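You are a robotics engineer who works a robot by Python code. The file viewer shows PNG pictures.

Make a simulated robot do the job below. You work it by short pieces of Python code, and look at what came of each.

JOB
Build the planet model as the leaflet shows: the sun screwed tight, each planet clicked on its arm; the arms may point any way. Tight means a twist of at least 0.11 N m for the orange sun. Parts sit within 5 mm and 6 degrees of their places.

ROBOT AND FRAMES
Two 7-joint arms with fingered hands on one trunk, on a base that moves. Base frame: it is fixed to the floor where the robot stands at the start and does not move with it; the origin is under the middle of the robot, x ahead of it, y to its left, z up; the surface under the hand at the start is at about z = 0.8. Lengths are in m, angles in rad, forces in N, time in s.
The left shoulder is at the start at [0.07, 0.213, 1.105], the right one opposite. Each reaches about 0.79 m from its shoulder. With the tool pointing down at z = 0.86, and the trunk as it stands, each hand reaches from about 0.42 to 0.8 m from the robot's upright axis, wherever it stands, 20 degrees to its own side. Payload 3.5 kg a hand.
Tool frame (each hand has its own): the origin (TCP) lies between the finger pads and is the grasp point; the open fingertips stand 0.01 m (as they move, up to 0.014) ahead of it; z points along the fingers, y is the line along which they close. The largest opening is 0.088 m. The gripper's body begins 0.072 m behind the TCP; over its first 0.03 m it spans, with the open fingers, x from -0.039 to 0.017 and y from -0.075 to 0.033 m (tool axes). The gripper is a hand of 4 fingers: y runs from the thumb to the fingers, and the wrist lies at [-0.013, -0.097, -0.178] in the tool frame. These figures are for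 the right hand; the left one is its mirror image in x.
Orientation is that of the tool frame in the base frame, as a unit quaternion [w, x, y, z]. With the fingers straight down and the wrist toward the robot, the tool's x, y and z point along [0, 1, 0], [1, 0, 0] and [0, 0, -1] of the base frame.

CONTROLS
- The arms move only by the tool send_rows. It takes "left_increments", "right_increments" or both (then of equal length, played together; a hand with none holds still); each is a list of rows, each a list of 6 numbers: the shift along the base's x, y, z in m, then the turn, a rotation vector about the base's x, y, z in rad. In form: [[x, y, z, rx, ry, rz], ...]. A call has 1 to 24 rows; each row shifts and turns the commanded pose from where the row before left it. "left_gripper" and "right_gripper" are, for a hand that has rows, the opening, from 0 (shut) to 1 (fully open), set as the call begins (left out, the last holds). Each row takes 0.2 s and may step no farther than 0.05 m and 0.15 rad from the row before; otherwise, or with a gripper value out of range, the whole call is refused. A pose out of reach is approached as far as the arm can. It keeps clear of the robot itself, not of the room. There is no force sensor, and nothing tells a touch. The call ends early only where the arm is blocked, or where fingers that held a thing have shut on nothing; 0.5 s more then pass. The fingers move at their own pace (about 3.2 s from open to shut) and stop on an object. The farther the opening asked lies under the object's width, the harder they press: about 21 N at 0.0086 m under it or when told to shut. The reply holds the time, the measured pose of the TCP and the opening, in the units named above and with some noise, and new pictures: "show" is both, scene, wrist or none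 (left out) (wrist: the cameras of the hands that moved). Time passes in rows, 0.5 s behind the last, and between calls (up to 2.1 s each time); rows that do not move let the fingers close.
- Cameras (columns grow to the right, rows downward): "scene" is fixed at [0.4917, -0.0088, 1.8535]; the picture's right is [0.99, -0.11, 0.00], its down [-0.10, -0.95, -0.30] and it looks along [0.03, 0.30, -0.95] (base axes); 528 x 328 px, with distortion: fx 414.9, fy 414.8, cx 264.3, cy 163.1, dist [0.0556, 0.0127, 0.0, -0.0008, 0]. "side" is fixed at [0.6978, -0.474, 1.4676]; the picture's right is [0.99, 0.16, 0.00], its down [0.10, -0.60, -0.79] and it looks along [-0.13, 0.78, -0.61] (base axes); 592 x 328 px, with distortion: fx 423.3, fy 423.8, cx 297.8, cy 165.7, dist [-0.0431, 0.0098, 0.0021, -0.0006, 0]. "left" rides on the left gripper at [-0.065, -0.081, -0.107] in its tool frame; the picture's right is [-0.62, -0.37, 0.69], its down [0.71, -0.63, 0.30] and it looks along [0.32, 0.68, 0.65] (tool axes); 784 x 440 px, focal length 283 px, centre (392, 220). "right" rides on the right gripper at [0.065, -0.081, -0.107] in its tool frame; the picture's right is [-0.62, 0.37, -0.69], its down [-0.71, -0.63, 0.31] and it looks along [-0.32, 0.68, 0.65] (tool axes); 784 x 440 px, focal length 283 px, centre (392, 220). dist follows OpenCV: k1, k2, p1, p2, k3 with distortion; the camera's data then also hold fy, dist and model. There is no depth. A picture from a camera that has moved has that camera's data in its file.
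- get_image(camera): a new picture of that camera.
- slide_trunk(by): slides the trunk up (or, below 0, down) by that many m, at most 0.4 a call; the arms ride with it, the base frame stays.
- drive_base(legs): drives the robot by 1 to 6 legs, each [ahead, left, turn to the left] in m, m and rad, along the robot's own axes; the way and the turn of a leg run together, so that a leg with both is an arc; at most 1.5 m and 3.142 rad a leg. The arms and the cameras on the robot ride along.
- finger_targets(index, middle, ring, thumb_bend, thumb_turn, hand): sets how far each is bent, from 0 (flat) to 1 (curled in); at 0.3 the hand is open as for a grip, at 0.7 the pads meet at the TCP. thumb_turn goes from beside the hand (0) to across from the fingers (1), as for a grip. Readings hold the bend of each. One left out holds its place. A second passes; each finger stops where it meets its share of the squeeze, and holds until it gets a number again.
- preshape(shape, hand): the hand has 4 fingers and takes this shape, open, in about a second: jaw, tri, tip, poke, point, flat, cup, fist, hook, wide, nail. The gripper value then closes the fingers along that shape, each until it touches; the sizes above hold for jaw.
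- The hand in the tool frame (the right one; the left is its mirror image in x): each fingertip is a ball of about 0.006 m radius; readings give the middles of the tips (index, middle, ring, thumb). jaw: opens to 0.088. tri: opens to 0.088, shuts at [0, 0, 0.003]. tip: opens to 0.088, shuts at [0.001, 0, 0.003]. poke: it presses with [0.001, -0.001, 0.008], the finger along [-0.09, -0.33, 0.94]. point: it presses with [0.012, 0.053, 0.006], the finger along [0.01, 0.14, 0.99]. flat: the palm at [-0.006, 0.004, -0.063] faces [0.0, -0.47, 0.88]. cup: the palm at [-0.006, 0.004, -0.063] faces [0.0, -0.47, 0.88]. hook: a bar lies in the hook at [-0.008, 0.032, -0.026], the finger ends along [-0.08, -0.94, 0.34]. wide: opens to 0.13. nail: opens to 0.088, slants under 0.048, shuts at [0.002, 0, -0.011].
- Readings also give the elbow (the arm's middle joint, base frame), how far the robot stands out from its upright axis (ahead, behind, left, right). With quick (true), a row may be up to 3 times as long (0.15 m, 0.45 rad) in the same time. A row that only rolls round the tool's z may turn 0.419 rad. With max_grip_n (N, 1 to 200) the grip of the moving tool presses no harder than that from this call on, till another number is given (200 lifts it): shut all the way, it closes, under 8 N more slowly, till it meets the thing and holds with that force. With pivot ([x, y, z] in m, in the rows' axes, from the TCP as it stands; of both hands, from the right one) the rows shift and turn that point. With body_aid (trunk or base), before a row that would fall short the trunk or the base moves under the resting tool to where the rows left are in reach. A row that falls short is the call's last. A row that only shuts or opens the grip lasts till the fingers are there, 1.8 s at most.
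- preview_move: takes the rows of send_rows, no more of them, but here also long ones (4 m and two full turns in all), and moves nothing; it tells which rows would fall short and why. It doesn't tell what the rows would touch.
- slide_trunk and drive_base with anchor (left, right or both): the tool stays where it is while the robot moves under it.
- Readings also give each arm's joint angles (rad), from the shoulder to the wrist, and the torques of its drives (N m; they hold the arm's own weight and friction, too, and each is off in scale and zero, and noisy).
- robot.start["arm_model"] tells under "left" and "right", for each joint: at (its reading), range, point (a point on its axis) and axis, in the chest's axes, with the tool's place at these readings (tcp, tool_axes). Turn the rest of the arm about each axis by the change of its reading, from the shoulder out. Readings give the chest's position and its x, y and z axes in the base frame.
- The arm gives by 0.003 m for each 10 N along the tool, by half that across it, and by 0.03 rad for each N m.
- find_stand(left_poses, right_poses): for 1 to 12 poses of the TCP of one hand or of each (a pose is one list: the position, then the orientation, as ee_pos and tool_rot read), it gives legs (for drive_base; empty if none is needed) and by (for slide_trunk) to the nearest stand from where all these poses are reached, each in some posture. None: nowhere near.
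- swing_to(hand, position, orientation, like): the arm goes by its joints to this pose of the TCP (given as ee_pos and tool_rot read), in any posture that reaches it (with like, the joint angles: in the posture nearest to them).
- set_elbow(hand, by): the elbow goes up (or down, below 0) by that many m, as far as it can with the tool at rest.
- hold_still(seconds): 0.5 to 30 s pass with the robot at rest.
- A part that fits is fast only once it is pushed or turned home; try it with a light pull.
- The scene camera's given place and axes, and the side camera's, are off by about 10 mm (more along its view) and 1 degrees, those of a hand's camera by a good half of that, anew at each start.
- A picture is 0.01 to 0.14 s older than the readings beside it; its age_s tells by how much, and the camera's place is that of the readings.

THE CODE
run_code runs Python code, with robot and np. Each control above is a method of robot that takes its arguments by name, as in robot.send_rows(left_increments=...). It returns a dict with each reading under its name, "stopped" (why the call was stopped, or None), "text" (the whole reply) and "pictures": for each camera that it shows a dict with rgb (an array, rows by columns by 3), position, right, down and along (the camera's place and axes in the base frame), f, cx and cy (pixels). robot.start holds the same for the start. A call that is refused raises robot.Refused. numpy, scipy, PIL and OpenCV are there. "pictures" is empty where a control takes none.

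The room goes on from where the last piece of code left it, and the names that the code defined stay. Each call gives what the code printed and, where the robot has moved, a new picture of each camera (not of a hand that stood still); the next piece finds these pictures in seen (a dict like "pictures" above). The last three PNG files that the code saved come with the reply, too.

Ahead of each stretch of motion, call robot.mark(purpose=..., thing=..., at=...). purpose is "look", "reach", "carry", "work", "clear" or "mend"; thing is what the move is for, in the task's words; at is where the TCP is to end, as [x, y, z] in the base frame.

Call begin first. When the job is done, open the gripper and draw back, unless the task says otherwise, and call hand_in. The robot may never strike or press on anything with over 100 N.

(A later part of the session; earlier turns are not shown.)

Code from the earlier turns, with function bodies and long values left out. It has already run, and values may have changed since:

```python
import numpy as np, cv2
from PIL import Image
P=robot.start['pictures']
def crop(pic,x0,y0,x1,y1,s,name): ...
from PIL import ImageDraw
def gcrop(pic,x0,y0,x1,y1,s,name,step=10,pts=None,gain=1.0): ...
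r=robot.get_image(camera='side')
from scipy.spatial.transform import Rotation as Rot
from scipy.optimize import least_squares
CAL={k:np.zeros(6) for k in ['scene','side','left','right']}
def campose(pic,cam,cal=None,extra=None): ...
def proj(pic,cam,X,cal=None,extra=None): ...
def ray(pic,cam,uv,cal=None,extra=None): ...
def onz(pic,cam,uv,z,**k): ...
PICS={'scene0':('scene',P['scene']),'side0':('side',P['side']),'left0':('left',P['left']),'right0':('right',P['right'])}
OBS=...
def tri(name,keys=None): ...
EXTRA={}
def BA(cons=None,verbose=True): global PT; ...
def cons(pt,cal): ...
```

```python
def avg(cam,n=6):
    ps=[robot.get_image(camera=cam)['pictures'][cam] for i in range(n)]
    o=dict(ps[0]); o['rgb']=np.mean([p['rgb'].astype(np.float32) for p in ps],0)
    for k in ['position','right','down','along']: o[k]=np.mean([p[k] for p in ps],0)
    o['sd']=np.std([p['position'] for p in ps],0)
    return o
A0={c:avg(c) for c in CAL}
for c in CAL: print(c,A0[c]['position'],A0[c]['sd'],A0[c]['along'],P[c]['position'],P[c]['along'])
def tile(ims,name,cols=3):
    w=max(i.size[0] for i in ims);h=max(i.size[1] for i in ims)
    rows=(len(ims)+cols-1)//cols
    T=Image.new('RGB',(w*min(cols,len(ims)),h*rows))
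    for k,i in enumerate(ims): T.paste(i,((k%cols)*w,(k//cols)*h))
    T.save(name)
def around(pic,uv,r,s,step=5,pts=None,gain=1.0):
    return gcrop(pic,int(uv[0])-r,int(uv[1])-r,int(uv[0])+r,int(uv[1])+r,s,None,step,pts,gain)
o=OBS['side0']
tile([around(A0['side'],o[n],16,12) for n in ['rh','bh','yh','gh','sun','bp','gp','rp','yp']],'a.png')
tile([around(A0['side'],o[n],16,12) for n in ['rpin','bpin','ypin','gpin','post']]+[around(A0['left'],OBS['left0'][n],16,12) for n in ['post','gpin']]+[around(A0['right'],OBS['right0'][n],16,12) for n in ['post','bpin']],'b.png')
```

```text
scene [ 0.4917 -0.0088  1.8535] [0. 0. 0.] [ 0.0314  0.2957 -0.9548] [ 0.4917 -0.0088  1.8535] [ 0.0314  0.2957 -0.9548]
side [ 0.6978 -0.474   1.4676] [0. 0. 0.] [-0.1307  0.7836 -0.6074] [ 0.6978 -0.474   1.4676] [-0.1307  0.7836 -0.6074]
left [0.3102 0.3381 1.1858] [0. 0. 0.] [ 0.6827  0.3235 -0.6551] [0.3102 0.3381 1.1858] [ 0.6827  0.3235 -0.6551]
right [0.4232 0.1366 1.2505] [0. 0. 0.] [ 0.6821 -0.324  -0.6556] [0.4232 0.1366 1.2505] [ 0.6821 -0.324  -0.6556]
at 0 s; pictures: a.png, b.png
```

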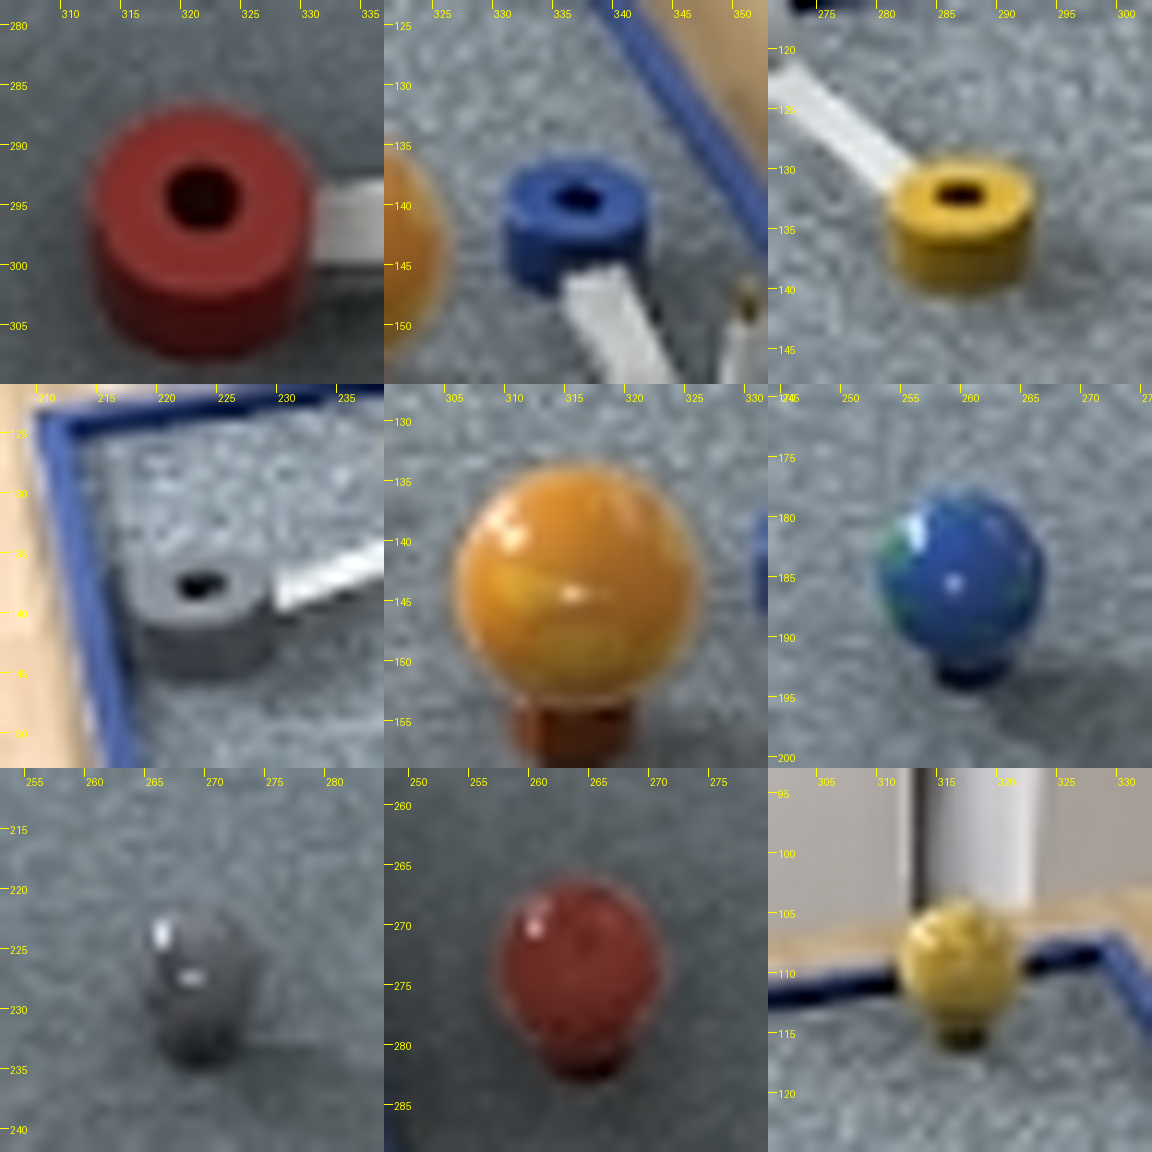

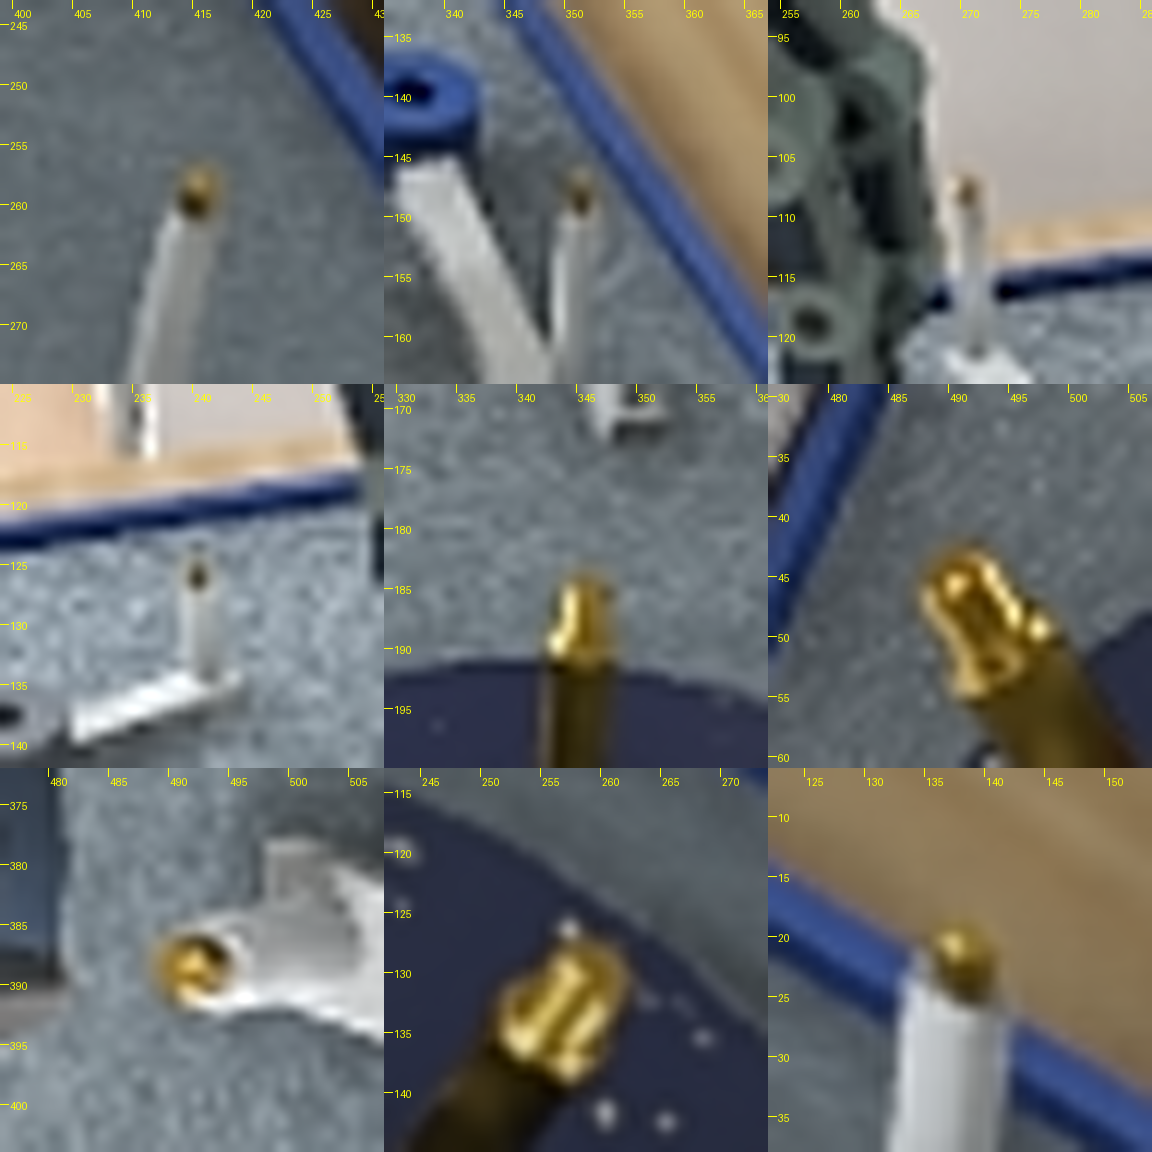

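```python
AM=robot.start['arm_model']
def fk(h,q,all=False):
    m=AM[h]; R=np.eye(3); t=np.zeros(3); pts=[];axs=[]
    for i in range(7):
        a=np.array(m['axis'][i]);a=a/np.linalg.norm(a); p=np.array(m['point'][i])
        pts.append(R@p+t); axs.append(R@a)
        Ri=Rot.from_rotvec(a*(q[i]-m['at'][i])).as_matrix()
        t=t+R@(p-Ri@p); R=R@Ri
    T=R@np.array(m['tcp'])+t; RR=R@np.array(m['tool_axes']).T
    return (T,RR,np.array(pts),np.array(axs)) if all else (T,RR)
R0=np.array([[0,1,0],[1,0,0],[0,0,-1.]])
def Ryaw(deg): return Rot.from_euler('z',deg,degrees=True).as_matrix()@R0
def quat(R):
    q=Rot.from_matrix(R).as_quat(); return [q[3],q[0],q[1],q[2]]
def Rq(q): return Rot.from_quat([q[1],q[2],q[3],q[0]]).as_matrix()
def ik(h,p,R,q0=None,stand=(0,0,0,1.105),it=80):
    Rb=Rot.from_euler('z',stand[2],degrees=True).as_matrix()
    p=Rb.T@(np.array(p)-[stand[0]+0.003,stand[1],stand[3]]); R=Rb.T@R
    lo,hi=np.array(AM[h]['range']).T; lo=lo+0.05;hi=hi-0.05; lo[3]=0.25
    q=np.array(AM[h]['at'] if q0 is None else q0,float); q=np.clip(q,lo,hi)
    for k in range(it):
        T,RR,pts,axs=fk(h,q,True)
        e=np.r_[p-T,0.2*Rot.from_matrix(R@RR.T).as_rotvec()]
        if np.linalg.norm(e)<3e-4: break
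        J=np.r_[np.cross(axs,T-pts).T,0.2*axs.T]
        for _ in range(3):
            dq=J.T@np.linalg.solve(J@J.T+2e-4*np.eye(6),e)
            b=((q<=lo+1e-6)&(dq<0))|((q>=hi-1e-6)&(dq>0))
            if not b.any(): break
            J[:,b]=0
        q=np.clip(q+dq*min(1,0.3/max(np.abs(dq).max(),1e-9)),lo,hi)
    return q,np.linalg.norm(e)
def yawrange(h,p,stand=(0,0,0,1.105)):
    Rb=Rot.from_euler('z',stand[2],degrees=True).as_matrix()
    sh=Rb@np.array([0.07,0.213 if h=='left' else -0.213,0])+[stand[0],stand[1],0]
    c=round(np.degrees(np.arctan2(p[1]-sh[1],p[0]-sh[0]))/10)*10
    q0,e=ik(h,p,Ryaw(c),None,stand)
    if e>1e-3: return None
    out=[]
    for s in(-1,1):
        q=q0;a=c
        while abs(a-c)<200:
            q,e=ik(h,p,Ryaw(a+10*s),q,stand,40)
            if e>1e-3:break
            a+=10*s
        out.append(a)
    return out
for st in [(0,0,0,1.105),(0,0,0,1.05),(0.06,0.03,0,1.105),(0.08,0.08,15,1.105),(0.08,0.12,25,1.105)]:
    print(st)
    for h in['left','right']:
        print('  ',h,{n:yawrange(h,PT[n]+[0,0,0.03 if n=='post' else 0],st) for n in (['post','rh','bh','yh','gh','sun','yp','bp','gp','rp'] if h=='left' else ['post','rh','gp','rp','bp'])})
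gcrop(A0['scene'],0,180,300,328,4,'a.png',20)
gcrop(A0['side'],0,150,300,328,4,'b.png',20)
gcrop(A0['right'],0,280,400,440,3,'c.png',20)
```

```text
(0, 0, 0, 1.105)
   left {'post': [-60, 80], 'rh': [-70, 10], 'bh': [-10, 80], 'yh': [-70, 160], 'gh': [-160, 240], 'sun': [-60, 120], 'yp': [30, 70], 'bp': [-190, 210], 'gp': [-210, 100], 'rp': [-140, 50]}
   right {'post': None, 'rh': [-10, 70], 'gp': [-10, 100], 'rp': [-30, 130], 'bp': None}
(0, 0, 0, 1.05)
   left {'post': [-60, 70], 'rh': [-70, 10], 'bh': [-10, 80], 'yh': [-70, 160], 'gh': [-160, 240], 'sun': [-60, 120], 'yp': [20, 80], 'bp': [-190, 210], 'gp': [-210, 100], 'rp': [-150, 50]}
   right {'post': None, 'rh': [-10, 70], 'gp': [10, 110], 'rp': [-30, 130], 'bp': None}
(0.06, 0.03, 0, 1.105)
   left {'post': [-100, 70], 'rh': [-100, 50], 'bh': [-50, 120], 'yh': [-160, 240], 'gh': None, 'sun': [-110, 170], 'yp': [-20, 120], 'bp': [-190, 210], 'gp': [-210, 120], 'rp': [-200, 40]}
   right {'post': None, 'rh': [-40, 100], 'gp': [0, 140], 'rp': [-40, 200], 'bp': [50, 90]}
(0.08, 0.08, 15, 1.105)
   left {'post': [-80, 40], 'rh': None, 'bh': [-50, 110], 'yh': [-170, 230], 'gh': None, 'sun': [-100, 150], 'yp': [-30, 120], 'bp': [-180, 130], 'gp': [-170, 40], 'rp': [-110, 0]}
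   right {'post': [-20, 110], 'rh': [-190, 210], 'gp': [-50, 230], 'rp': [-180, 210], 'bp': [10, 180]}
(0.08, 0.12, 25, 1.105)
   left {'post': [-50, -10], 'rh': None, 'bh': [-40, 70], 'yh': [-180, 130], 'gh': None, 'sun': [-80, 80], 'yp': [-30, 110], 'bp': [-170, 60], 'gp': [-110, 10], 'rp': None}
   right {'post': [-60, 150], 'rh': [-190, 210], 'gp': [-170, 220], 'rp': None, 'bp': [-30, 220]}
at 0 s; pictures: a.png, b.png, c.png
```

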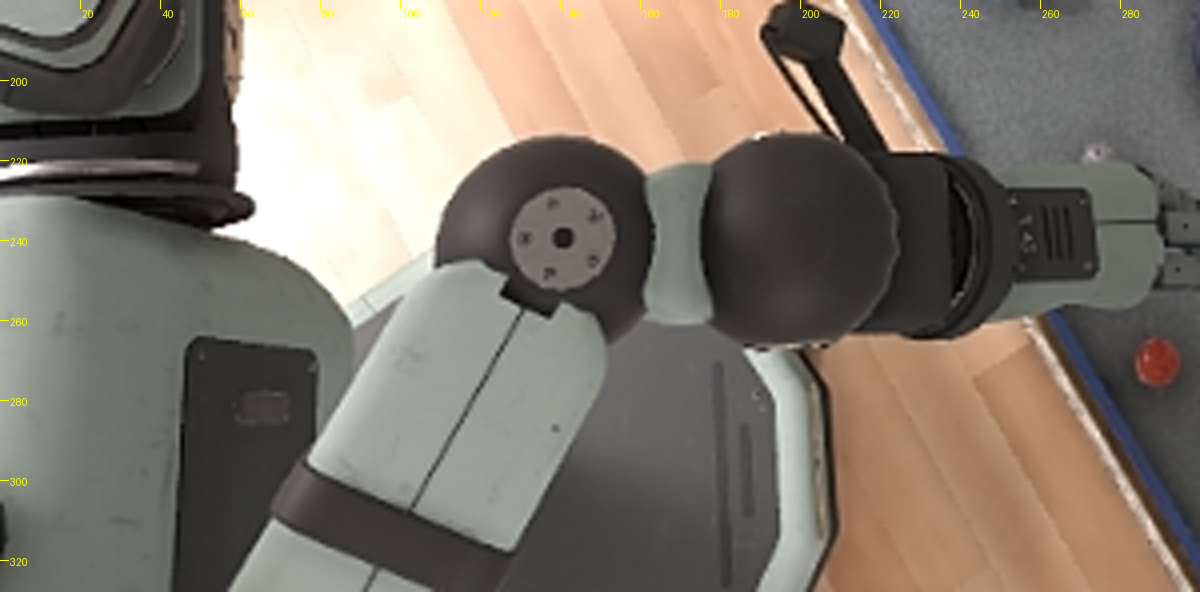

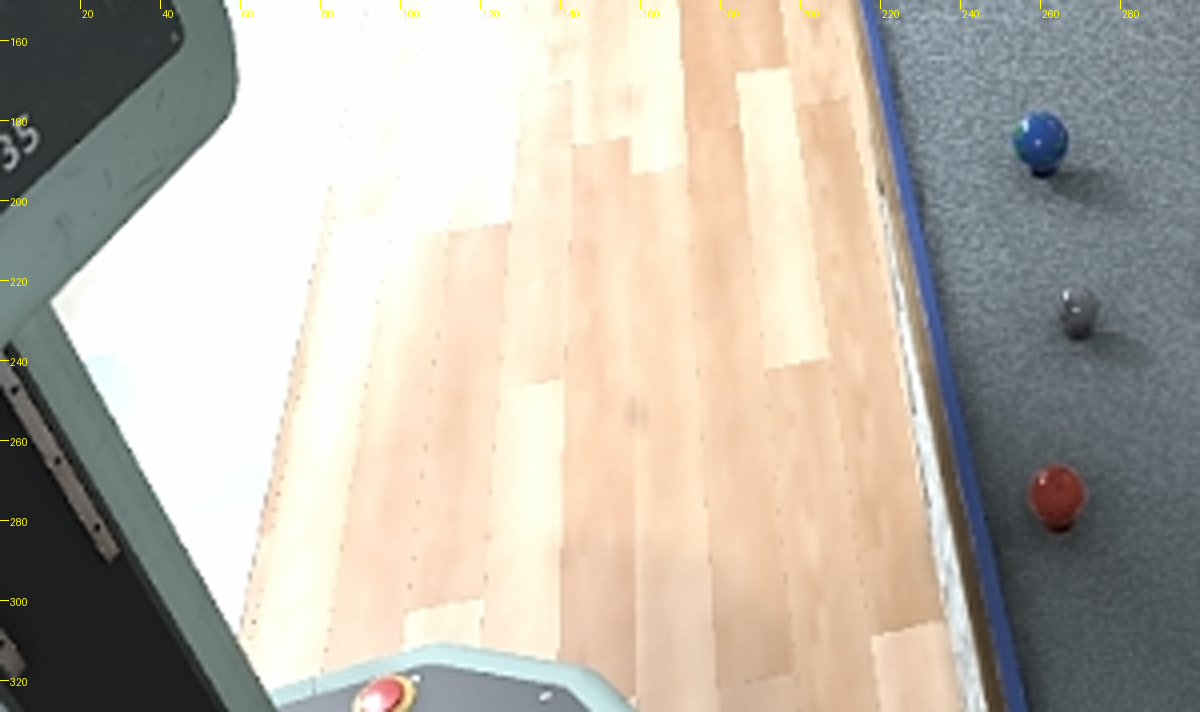

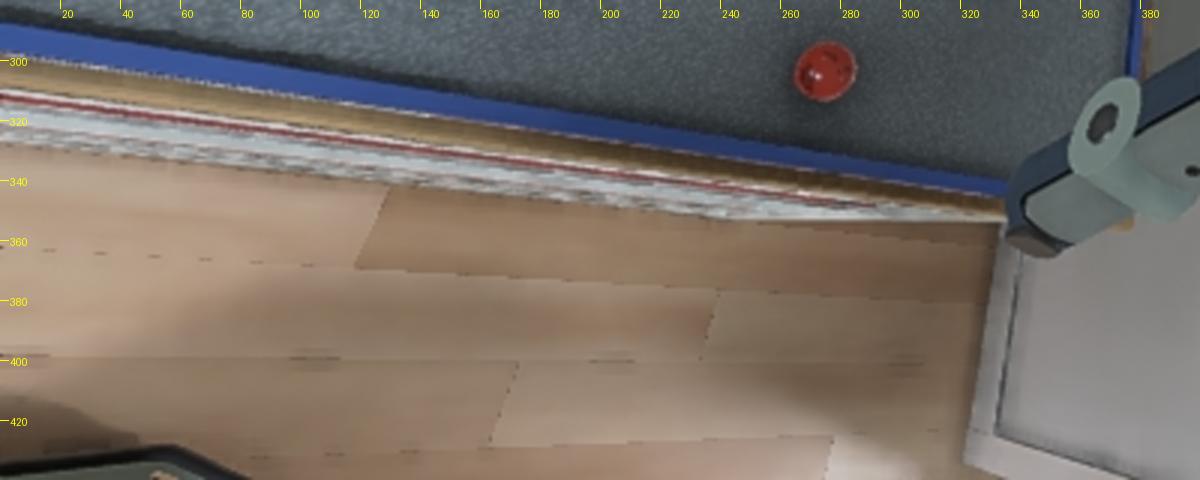

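```python
def pose(p,yaw): return [float(v) for v in list(p)+quat(Ryaw(yaw))]
po=PT['post']
def polar(r,a,z): return np.array([po[0]+r*np.cos(np.radians(a)),po[1]+r*np.sin(np.radians(a)),z])
Lp=[(PT['bh'],55),(PT['yh'],40),(PT['gh'],-30),(PT['sun'],30),(PT['yp'],40),(PT['bp'],0),(polar(0,0,0.94),70),(polar(0,0,0.94),-70),(polar(0,0,0.86),-30),(polar(.125,-160,0.94),0)]
Rp=[(PT['rh'],85),(polar(0,0,0.94),10),(polar(0,0,0.84),10),(PT['rp'],20),(PT['gp'],30),(polar(.16,-65,0.94),20)]
print(robot.find_stand(left_poses=[pose(*a) for a in Lp],right_poses=[pose(*a) for a in Rp])['text'])
rng=np.random.default_rng(0)
def ikm(h,p,R,st,n=6):
    best=(None,9)
    for i in range(n):
        q0=np.array(AM[h]['at'])+(rng.normal(size=7)*0.6 if i else 0)
        q,e=ik(h,p,R,q0,st)
        if e<best[1]: best=(q,e)
        if e<1e-3: break
    return best
for st in [(0.08,0.05,10,1.105),(0.10,0.04,10,1.105),(0.11,0.02,12,1.105),(0.12,0.0,15,1.105),(0.13,-0.02,20,1.105),(0.13,-0.02,20,1.05),(0.15,-0.04,25,1.105)]:
    print(st,'n',st[0]*.907+st[1]*.42)
    print('  L',np.array([ikm('left',p,Ryaw(y),st)[1] for p,y in Lp]),yawrange('left',polar(0,0,.94),st))
    print('  R',np.array([ikm('right',p,Ryaw(y),st)[1] for p,y in Rp]),yawrange('right',polar(0,0,.94),st))
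for z in (0.05,0.2,0.3): print(onz(P['scene'],'scene',[(208,278),(210,312),(201,267),(108,243)],z))
print(onz(P['right'],'right',[(0,326),(240,353),(322,433),(333,353)],0.0))
print(onz(P['right'],'right',[(0,306),(240,341)],0.805))
```

```text
legs: [[0.15, 0.0, 0.0], [0.0, 0.0, 0.262]]
by: 0.0
(0.08, 0.05, 10, 1.105) n 0.09356
  L [0.0001 0.0002 0.     0.0002 0.0002 0.     0.0188 0.0002 0.0001 0.    ] [-90, 50]
  R [0.0001 0.0001 0.     0.0001 0.0002 0.0002] [-10, 100]
(0.1, 0.04, 10, 1.105) n 0.1075
  L [0.     0.0001 0.     0.0001 0.0001 0.0001 0.0068 0.0002 0.     0.    ] [-100, 60]
  R [0.0001 0.     0.     0.0002 0.0002 0.0001] [0, 100]
(0.11, 0.02, 12, 1.105) n 0.10817
  L [0.     0.0001 0.     0.0001 0.0002 0.0001 0.0023 0.0002 0.     0.    ] [-100, 60]
  R [0.0001 0.     0.0003 0.0002 0.0002 0.0001] [0, 110]
(0.12, 0.0, 15, 1.105) n 0.10884
  L [0.     0.     0.     0.0001 0.     0.     0.0012 0.0001 0.     0.    ] [-100, 60]
  R [0.0001 0.     0.     0.0001 0.0002 0.0001] [0, 110]
(0.13, -0.02, 20, 1.105) n 0.10951
  L [0.0001 0.     0.     0.0001 0.0003 0.     0.0064 0.0002 0.0001 0.    ] [-90, 60]
  R [0.0001 0.     0.     0.0002 0.0002 0.0002] [0, 120]
(0.13, -0.02, 20, 1.05) n 0.10951
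  L [0.     0.0002 0.     0.     0.0001 0.0001 0.0108 0.0002 0.0001 0.    ] [-90, 60]
  R [0.     0.0002 0.0001 0.     0.     0.    ] [0, 120]
(0.15, -0.04, 25, 1.105) n 0.11925000000000001
  L [0.0001 0.     0.0003 0.0001 0.0002 0.     0.0073 0.0003 0.0002 0.    ] [-90, 60]
  R [0.0001 0.     0.     0.0003 0.0002 0.    ] [-10, 140]
[[ 0.256   0.0663  0.05  ]
 [ 0.2547 -0.0668  0.05  ]
 [ 0.23    0.1141  0.05  ]
 [-0.1554  0.2616  0.05  ]]
[[ 0.2756  0.0599  0.2   ]
 [ 0.2744 -0.0622  0.2   ]
 [ 0.2517  0.1038  0.2   ]
 [-0.1016  0.239   0.2   ]]
[[ 0.2887  0.0557  0.3   ]
 [ 0.2876 -0.0591  0.3   ]
 [ 0.2663  0.0969  0.3   ]
 [-0.0658  0.224   0.3   ]]
[[ 0.3623  0.3454  0.    ]
 [ 0.6092 -0.1969  0.    ]
 [ 0.5458 -0.6815  0.    ]
 [ 0.816  -0.5477  0.    ]]
[[0.4074 0.224  0.805 ]
 [0.495  0.0269 0.805 ]]
at 0 s; pictures: scene, side
```

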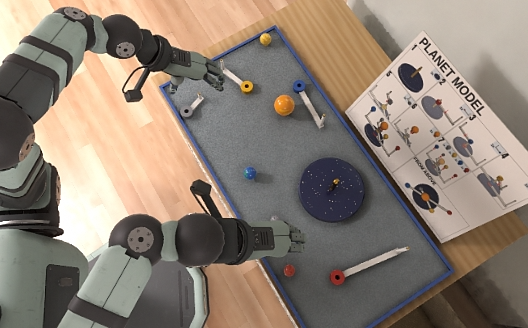

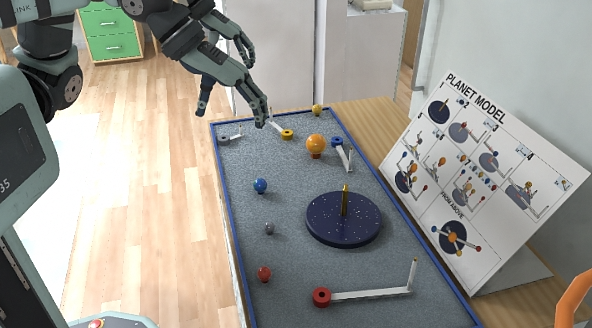

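```python
robot.mark(purpose="reach",thing="planet model's base and red arm",at=[0.605,0.198,1.142])
S=robot.drive_base(legs=[[0.135,-0.018,0.262]])
print(S['text'])
```

```text
t: 2.1
left_ee_pos: [0.4103, 0.4899, 1.0819]
left_tool_rot: [0.0, 0.61, 0.793, -0.002]
left_opening: 0.0875
left_shape: jaw
left_bend: [0.3, 0.3, 0.3, 0.3, 0.97]
left_fingertips: [[-0.0052, 0.0489, 0.0015], [0.0088, 0.0496, 0.0035], [0.0232, 0.0504, 0.0007], [0.0008, -0.05, 0.0011]]
left_joint angles: [2.822, -0.112, -1.169, 2.082, -0.997, -0.372, -0.386]
left_joint torques: [6.9, -4.48, -2.0, -3.61, -0.36, 0.36, 0.02]
left_elbow: [0.2518, 0.2449, 1.3817]
right_ee_pos: [0.6056, 0.1962, 1.1416]
right_tool_rot: [0.0, 0.609, 0.793, -0.001]
right_opening: 0.0876
right_shape: jaw
right_bend: [0.3, 0.3, 0.3, 0.3, 0.97]
right_fingertips: [[0.0054, 0.0494, 0.0024], [-0.0093, 0.05, 0.0022], [-0.0232, 0.05, 0.0006], [-0.0003, -0.0507, 0.0008]]
right_joint angles: [2.641, -0.195, 1.042, 1.281, 1.089, -0.567, -0.068]
right_joint torques: [10.88, 6.89, 1.76, -4.41, -0.14, 0.48, 0.01]
right_elbow: [0.3833, -0.0706, 1.3462]
trunk travel left (down, up): [-0.669, 0.171]
robot x, y, heading: [0.1422, -0.0011, 0.262]
stands out: [0.568, 0.265, 0.464, 0.274]
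chest position: [0.1381, 0.0013, 1.1057]
chest axes: [[0.9665, 0.2567, -0.0022], [-0.2568, 0.9665, -0.0013], [0.0018, 0.0018, 1.0]]
at 2 s; pictures: scene, right, left, side
```

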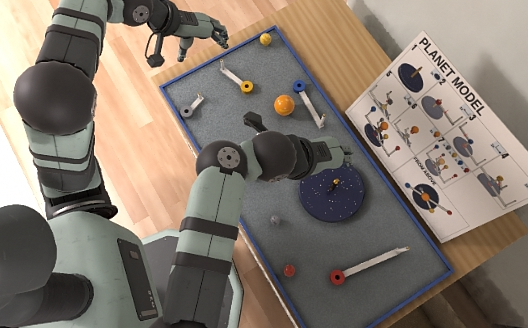

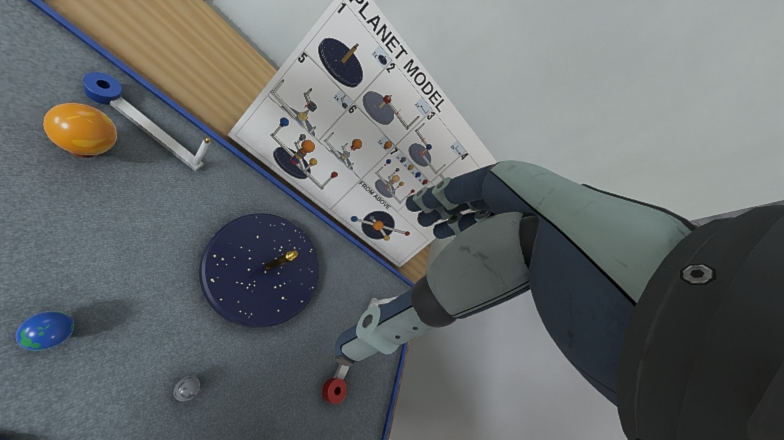

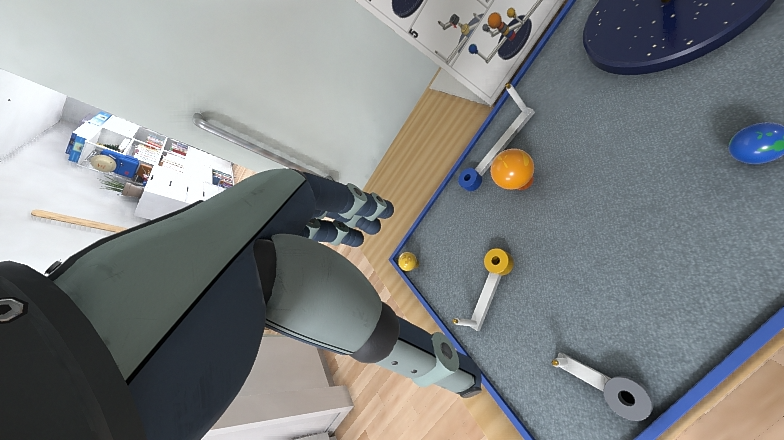

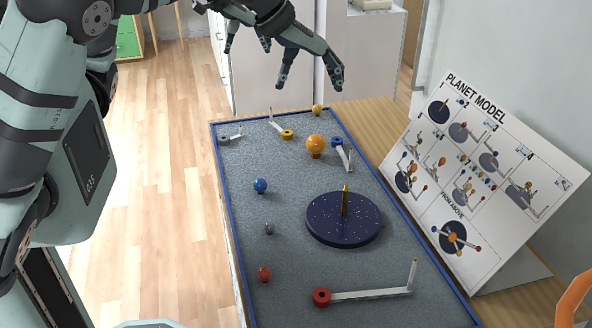

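```python
STAND=(0.135,0.001,14.9,1.105)
A1={c:avg(c,4) for c in CAL}
PICS['left1']=('left',A1['left']);PICS['right1']=('right',A1['right'])
for c in CAL: PICS[c+'0']=(c,A0[c])
def showpred(key,names,fn,r=14,s=10,cols=4):
    cam,pic=PICS[key]; ims=[]
    for n in names:
        uv=proj(pic,cam,PT[n],None,EXTRA.get(key))
        if 2<uv[0]<pic['rgb'].shape[1]-2 and 2<uv[1]<pic['rgb'].shape[0]-2:
            I=around(pic,uv,r,s,5,[uv]); ImageDraw.Draw(I).text((40,I.size[1]-14),'%s %.1f %.1f'%(n,uv[0],uv[1]),fill=(0,255,255)); ims.append(I)
    tile(ims,fn,cols)
showpred('left1',list(PT),'a.png');showpred('right1',list(PT),'b.png')
def rect(key,c,z,half,res,cal=None):
    cam,pic=PICS[key]; n=int(round(2*half/res))
    g=(np.arange(n)+0.5)*res-half
    X,Y=np.meshgrid(c[0]+g,c[1]-g)
    uv=proj(pic,cam,np.c_[X.ravel(),Y.ravel(),np.full(X.size,z)],cal,EXTRA.get(key)).astype(np.float32)-0.5
    return cv2.remap(pic['rgb'].astype(np.float32),uv[:,0].reshape(n,n),uv[:,1].reshape(n,n),cv2.INTER_CUBIC)
def toI(a): return Image.fromarray(np.clip(a,0,255).astype(np.uint8))
tile([toI(rect(k,po,0.829,0.1,0.0005)*1.5) for k in ['right0','right1','left0','left1','scene0','side0']],'c.png')
```

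```text
at 2 s; pictures: a.png, b.png, c.png
```

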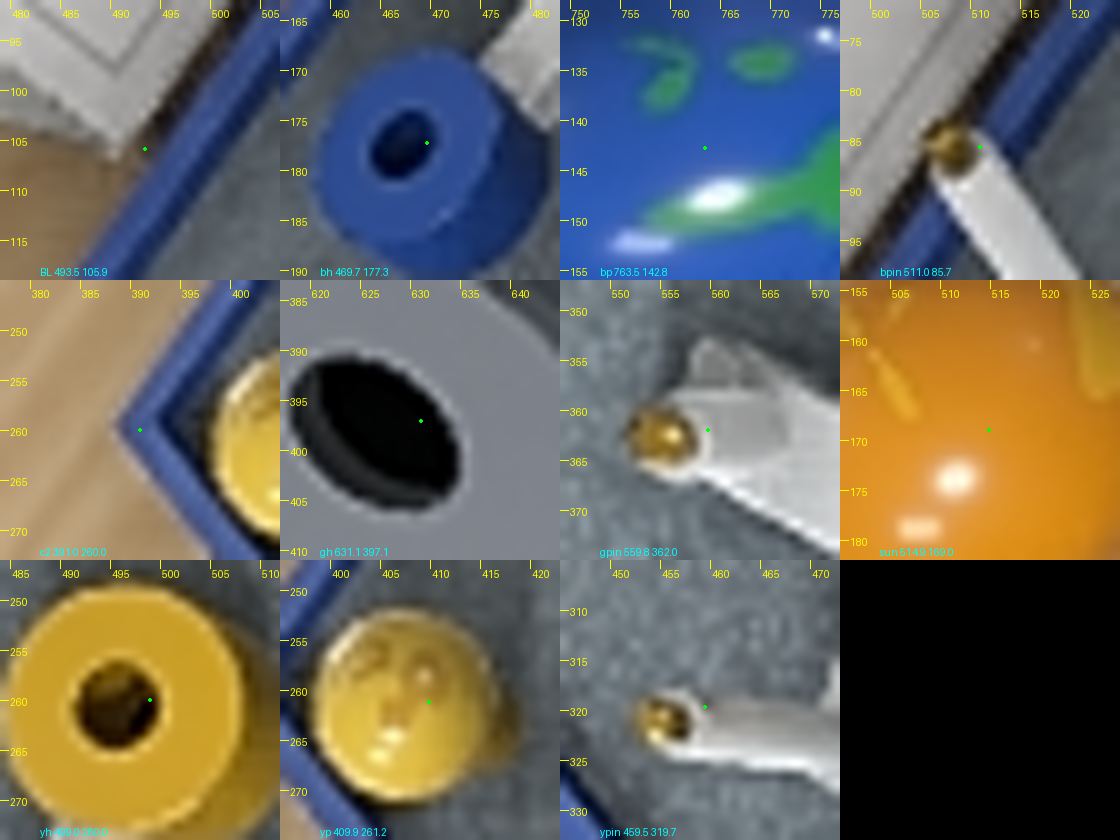

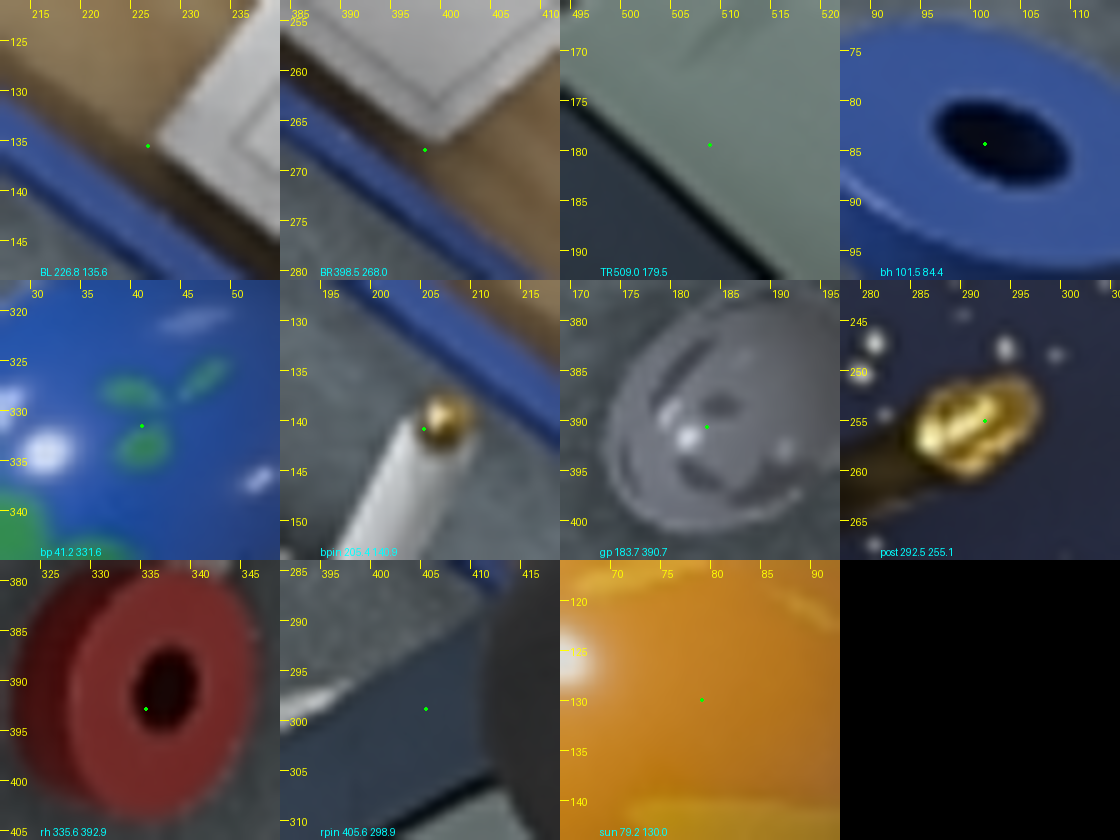

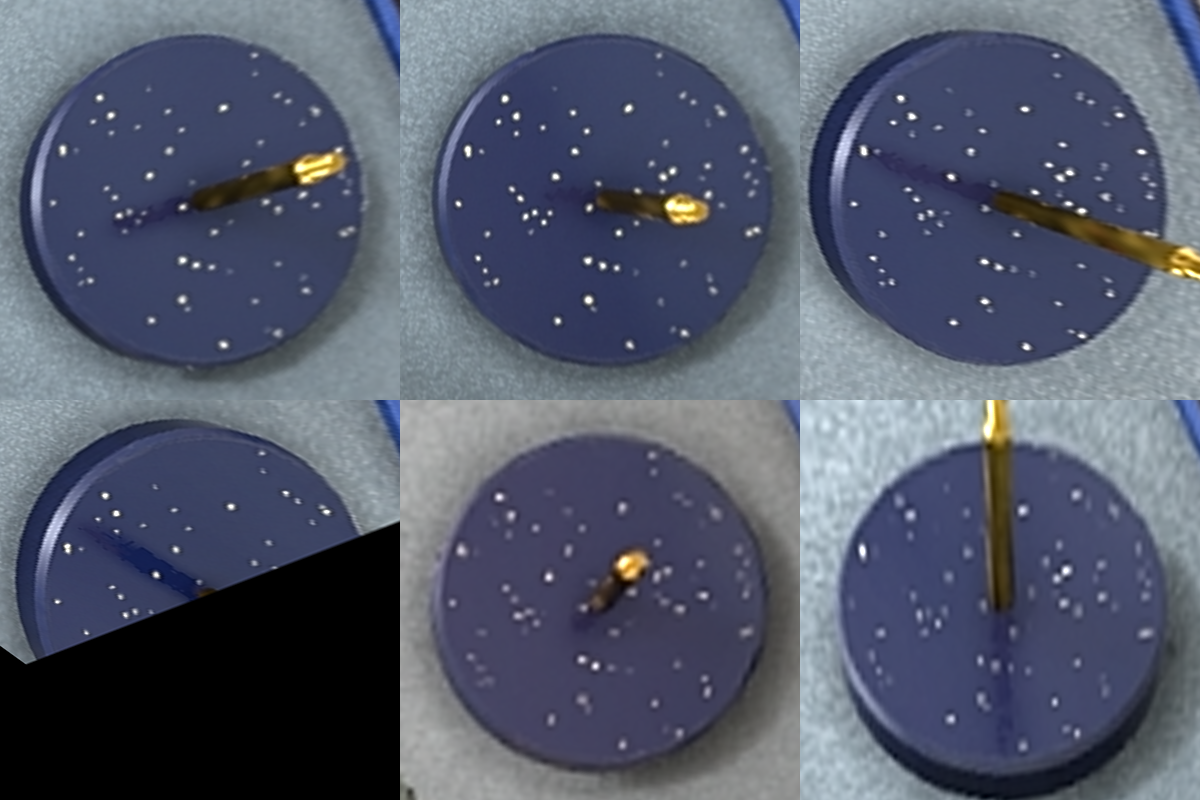

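```python
from scipy import ndimage as ndi
from scipy.spatial import cKDTree
def blobs(key,c,z,rad=0.079,thr=22):
    cam,pic=PICS[key]
    im=pic['rgb'].astype(np.float32); g=im[...,:2].mean(2)
    p,R=campose(pic,cam); sc=pic['f']/np.linalg.norm(p-np.r_[c[:2],z])*0.001
    k=int(max(7,2*round(4.5*sc)+1))
    gs=cv2.GaussianBlur(g,(0,0),max(0.5,0.5*sc))
    bg=ndi.median_filter(g,k+2); t=gs-bg
    bgb=ndi.median_filter(im[...,2],k+2)
    mx=(t==ndi.maximum_filter(t,3))&(t>thr)&(bgb>bg*1.2)
    out=[]
    w=int(max(2,round(1.8*sc)))
    for y,x in zip(*np.nonzero(mx)):
        if y<w or x<w or y>=g.shape[0]-w or x>=g.shape[1]-w: continue
        W=np.clip(t[y-w:y+w+1,x-w:x+w+1]-0.35*t[y,x],0,None)
        yy,xx=np.mgrid[-w:w+1,-w:w+1]
        out.append([x+0.5+(W*xx).sum()/W.sum(),y+0.5+(W*yy).sum()/W.sum(),t[y,x]])
    if not out: return np.zeros((0,3)),np.zeros((0,3))
    out=np.array(out); X=onz(pic,cam,out[:,:2],z,extra=EXTRA.get(key))
    m=np.linalg.norm(X[:,:2]-c[:2],axis=1)<rad
    return out[m],X[m]
ZB=0.829
b,X=blobs('right1',po,ZB,thr=30)
d=cKDTree(X[:,:2]).query(X[:,:2],2)[0][:,1]
keep=(d>0.0055)&(np.linalg.norm(b[:,:2]-[290,256],axis=1)>9)
for i,x in enumerate(X[keep]): PT['s_%d'%i]=x
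print(len(X),keep.sum())
def matchstars(key,tol=0.0018,thr=20,maxs=0.012,store=True):
    sn=[n for n in PT if n.startswith('s_')]; M=np.array([PT[n] for n in sn]); z=M[:,2].mean()
    b,X=blobs(key,PT['post'],z,0.088,thr)
    if len(b)<4: print(key,'no stars'); return {}
    T=cKDTree(X[:,:2]); best=(0,None)
    for m in M:
        for j in T.query_ball_point(m[:2],maxs):
            s=X[j,:2]-m[:2]; d=T.query(M[:,:2]+s)[0]; sc=np.exp(-(d/0.0015)**2).sum()
            if sc>best[0]: best=(sc,s)
    d,j=T.query(M[:,:2]+best[1]); ok=d<tol*1.3
    if ok.sum()<5: print(key,'few stars'); return {}
    Aff=np.linalg.lstsq(np.c_[M[ok,:2],np.ones(ok.sum())],X[j[ok],:2],rcond=None)[0]
    d,j=T.query(np.c_[M[:,:2],np.ones(len(M))]@Aff); ok=d<tol*0.6
    o={sn[i]:tuple(b[j[i],:2]) for i in np.nonzero(ok)[0]}
    print(key,'stars',ok.sum(),'shift',best[1])
    if store: OBS.setdefault(key,{}).update(o)
    return o
def edgefit(pic,uv,nrm,w=3.5,col=None):
    im=cv2.GaussianBlur(pic['rgb'].astype(np.float32),(0,0),0.5)
    s=np.arange(-w-1,w+1.01,0.25)
    Q=(uv[:,None,:]+s[None,:,None]*nrm[:,None,:]-0.5)
    pr=np.stack([ndi.map_coordinates(im[...,c],[Q[...,1],Q[...,0]],order=1,mode='nearest') for c in range(3)],-1)
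    df=pr[:,8:]-pr[:,:-8]
    g=np.linalg.norm(df,axis=2) if col is None else np.clip(-(df@np.array(col,float)),0,None)
    ss=s[4:-4]; i=g.argmax(1); gm=g.max(1)
    Wt=np.clip(g-0.6*gm[:,None],0,None)*(np.abs(ss[None]-ss[i][:,None])<1.6)+1e-9
    off=(Wt*ss).sum(1)/Wt.sum(1)
    H,W=im.shape[:2]; inb=(uv[:,0]>w)&(uv[:,0]<W-w)&(uv[:,1]>w)&(uv[:,1]<H-w)
    return uv+off[:,None]*nrm,gm*inb
def normals(uv):
    t=np.roll(uv,-1,0)-np.roll(uv,1,0); n=np.c_[t[:,1],-t[:,0]]; n/=np.linalg.norm(n,axis=1)[:,None]
    if ((uv-uv.mean(0))*n).sum()<0: n=-n
    return n
def cone(d,a,n=72):
    u=np.cross(d,[0.1,0.2,1]);u/=np.linalg.norm(u);v=np.cross(d,u);t=np.linspace(0,2*np.pi,n,endpoint=False)
    return d*np.cos(a)+np.sin(a)*(np.outer(np.cos(t),u)+np.outer(np.sin(t),v))
def fitsphere(key,C,r,col=None,w=4,mask=None):
    cam,pic=PICS[key]; ex=EXTRA.get(key); p,R=campose(pic,cam,None,ex)
    d=C-p; L=np.linalg.norm(d); d=d/L; a=np.arcsin(r/L)
    for it,ww in enumerate([w,w,2.5,1.5]):
        uv=proj(pic,cam,p+cone(d,a),None,ex); e,g=edgefit(pic,uv,normals(uv),ww,col)
        ok=g>max(4,0.15*np.median(g))
        if mask is not None: ok&=mask(e)
        D=ray(pic,cam,e[ok],None,ex)[1]
        u=np.cross(d,[0.1,0.2,1]);u/=np.linalg.norm(u);v=np.cross(d,u)
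        def f(x):
            dd=d+x[0]*u+x[1]*v; dd/=np.linalg.norm(dd); return (np.arccos(D@dd)-x[2])*pic['f']
        s=least_squares(f,[0,0,a],loss='cauchy',f_scale=0.4,x_scale=0.003)
        d=d+s.x[0]*u+s.x[1]*v; d/=np.linalg.norm(d); a=s.x[2]
    return proj(pic,cam,p+d,None,ex),np.sin(a)*L,e[ok],np.median(np.abs(s.fun))
OBS['left1']=dict(BL=(490.6,107),bh=(467.2,177.5),bpin=(508,85.5),c2=(388.6,259.6),gh=(626.3,398.1),gpin=(555.2,362.6),yh=(495.7,260.5),ypin=(455.2,320.7))
OBS['right1']=dict(BL=(227.4,134.6),BR=(399.8,267.6),bh=(103.3,84.2),bpin=(207.3,140),post=(294.6,254.0),rh=(337.6,390.9))
for k in ['right1','right0','left0','left1','scene0','side0']: matchstars(k)
def cons(pt,cal):
    zs=np.array([pt[n][2] for n in ['rh','bh','yh','gh']]); ss=np.array([pt[n][2] for n in pt if n.startswith('s_')])
    return list((zs-zs.mean())/0.0004)+list((ss-ss.mean())/0.0002)+[(pt['c1'][2]-pt['c2'][2])/0.001,(pt['BL'][2]-pt['BR'][2])/0.001,(pt['TL'][2]-pt['TR'][2])/0.001]
BA(cons,False)
RAD=dict(sun=.026,bp=.015,gp=.011,rp=.0125,yp=.015)
PICS['scene1']=('scene',A1['scene']); OBS['scene1']={}
ims=[]
for k,ns in dict(left0=['sun','bp','gp'],left1=['sun','bp','yp'],right0=['bp','gp','rp'],right1=['sun','bp','gp'],side0=list(RAD),scene1=list(RAD)).items():
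    for n in ns:
        uv,r,e,m=fitsphere(k,PT[n],RAD[n],w=3 if k[0] in 'lr' else 2)
        print(k,n,uv,OBS[k].get(n),'r %.4f m %.2f'%(r,m))
        R_=int(np.abs(e-uv).max()+4); ims.append(around(PICS[k][1],uv,R_,100/R_,10,list(e)+[uv]))
        OBS[k][n]=tuple(uv)
        if k=='scene1': OBS['scene0'].pop(n,None)
tile(ims,'a.png',6)
BA(cons)
```

```text
64 46
right1 stars 46 shift [0. 0.]
right0 stars 41 shift [-0.0028  0.0003]
left0 stars 39 shift [-0.0018 -0.0005]
left1 stars 24 shift [0.0003 0.001 ]
scene0 stars 22 shift [-0.003   0.0001]
side0 stars 26 shift [-0.0033  0.0002]
left0 sun [434.288  221.7404] (434.3, 221.7) r 0.0267 m 0.19
left0 bp [587.7101 181.1721] (588.0, 181) r 0.0164 m 0.24
left0 gp [647.3102  73.2927] (647.4, 74.2) r 0.0113 m 0.21
left1 sun [511.6817 169.162 ] None r 0.0269 m 0.11
left1 bp [759.6675 143.5694] None r 0.0169 m 0.20
left1 yp [407.2991 261.2552] None r 0.0158 m 0.19
right0 bp [ 38.5069 204.1847] (38.5, 203.8) r 0.0164 m 0.12
right0 gp [190.7932 254.7386] (190.6, 255) r 0.0121 m 0.11
right0 rp [275.2274 304.0451] (275.2, 303.6) r 0.0134 m 0.13
right1 sun [ 82.721  129.8196] None r 0.0269 m 0.06
right1 bp [ 45.6599 330.5673] None r 0.0163 m 0.17
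right1 gp [187.2378 388.5736] None r 0.0122 m 0.10
side0 sun [315.9588 143.8365] (316.2, 143.6) r 0.0258 m 0.17
side0 bp [260.3162 185.3489] (260.2, 185) r 0.0163 m 0.18
side0 gp [271.5453 227.3254] (269.6, 226.4) r 0.0075 m 0.33
side0 rp [264.3028 273.7455] (264.2, 273) r 0.0125 m 0.15
side0 yp [317.1828 109.7408] (317, 109.4) r 0.0156 m 0.44
scene1 sun [284.4184 105.2627] None r 0.0268 m 0.07
scene1 bp [246.0979 175.6747] None r 0.0097 m 0.27
scene1 gp [274.9885 220.147 ] None r 0.0112 m 0.26
scene1 rp [289.2722 270.6987] None r 0.0132 m 0.10
scene1 yp [265.6119  39.1736] None r 0.0158 m 0.08
side0 rms 0.26 {'gp': (np.float64(-2.0), np.float64(-0.4))}
scene0 rms 0.18 {}
left0 rms 0.17 {}
right0 rms 0.14 {}
left1 rms 0.13 {}
right1 rms 0.13 {}
scene1 rms 1.39 {'bp': (np.float64(3.8), np.float64(-2.2))}
scene [ 0.0018  0.0015 -0.008  -0.0026 -0.0028  0.0118] [0.0042 0.0042 0.0057 0.0037 0.0038 0.004 ]
side [ 0.0023  0.002   0.0015  0.0165 -0.0004  0.0033] [0.0044 0.0042 0.0065 0.0021 0.0034 0.0032]
left [-0.0043 -0.003   0.0052 -0.0101 -0.0065 -0.0011] [0.0027 0.0023 0.003  0.0036 0.003  0.0031]
right [-0.0039  0.0063 -0.0072  0.0026 -0.0108  0.0091] [0.0029 0.0025 0.0032 0.0035 0.0032 0.0033]
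BL [0.7623 0.4323 0.8037] [0.0043 0.0031 0.0046]
BR [0.9374 0.0531 0.8045] [0.0054 0.0041 0.0046]
TL [0.8976 0.4931 1.0641] [0.005  0.0035 0.0037]
TR [1.0712 0.1144 1.0649] [0.0062 0.0042 0.0037]
bh [0.6451 0.5166 0.8273] [0.0037 0.003  0.0045]
bp [0.4834 0.2795 0.8331] [0.0028 0.0024 0.0044]
bpin [0.6879 0.3966 0.8827] [0.0038 0.0028 0.0042]
c1 [0.26   0.5639 0.815 ] [0.0028 0.0032 0.0049]
c2 [0.6046 0.7231 0.8149] [0.0039 0.0041 0.0048]
gh [0.3318 0.4743 0.8273] [0.0025 0.0024 0.0045]
gp [0.5341 0.1528 0.8274] [0.0031 0.0028 0.0044]
gpin [0.3712 0.5124 0.8459] [0.0026 0.0026 0.0046]
post [0.6854 0.2165 0.9102] [0.0037 0.0029 0.0041]
rh [0.6641 0.0012 0.8273] [0.0038 0.0037 0.0045]
rp [0.5514 0.0285 0.8287] [0.0033 0.0034 0.0045]
rpin [0.8199 0.0445 0.9006] [0.0046 0.0038 0.0042]
sun [0.5944 0.4517 0.8487] [0.0034 0.0027 0.0044]
yh [0.5011 0.5305 0.8273] [0.0031 0.0028 0.0045]
yp [0.5703 0.67   0.8305] [0.0036 0.0037 0.0048]
ypin [0.4409 0.5963 0.8645] [0.0029 0.0032 0.0047]
at 2 s; pictures: a.png
```

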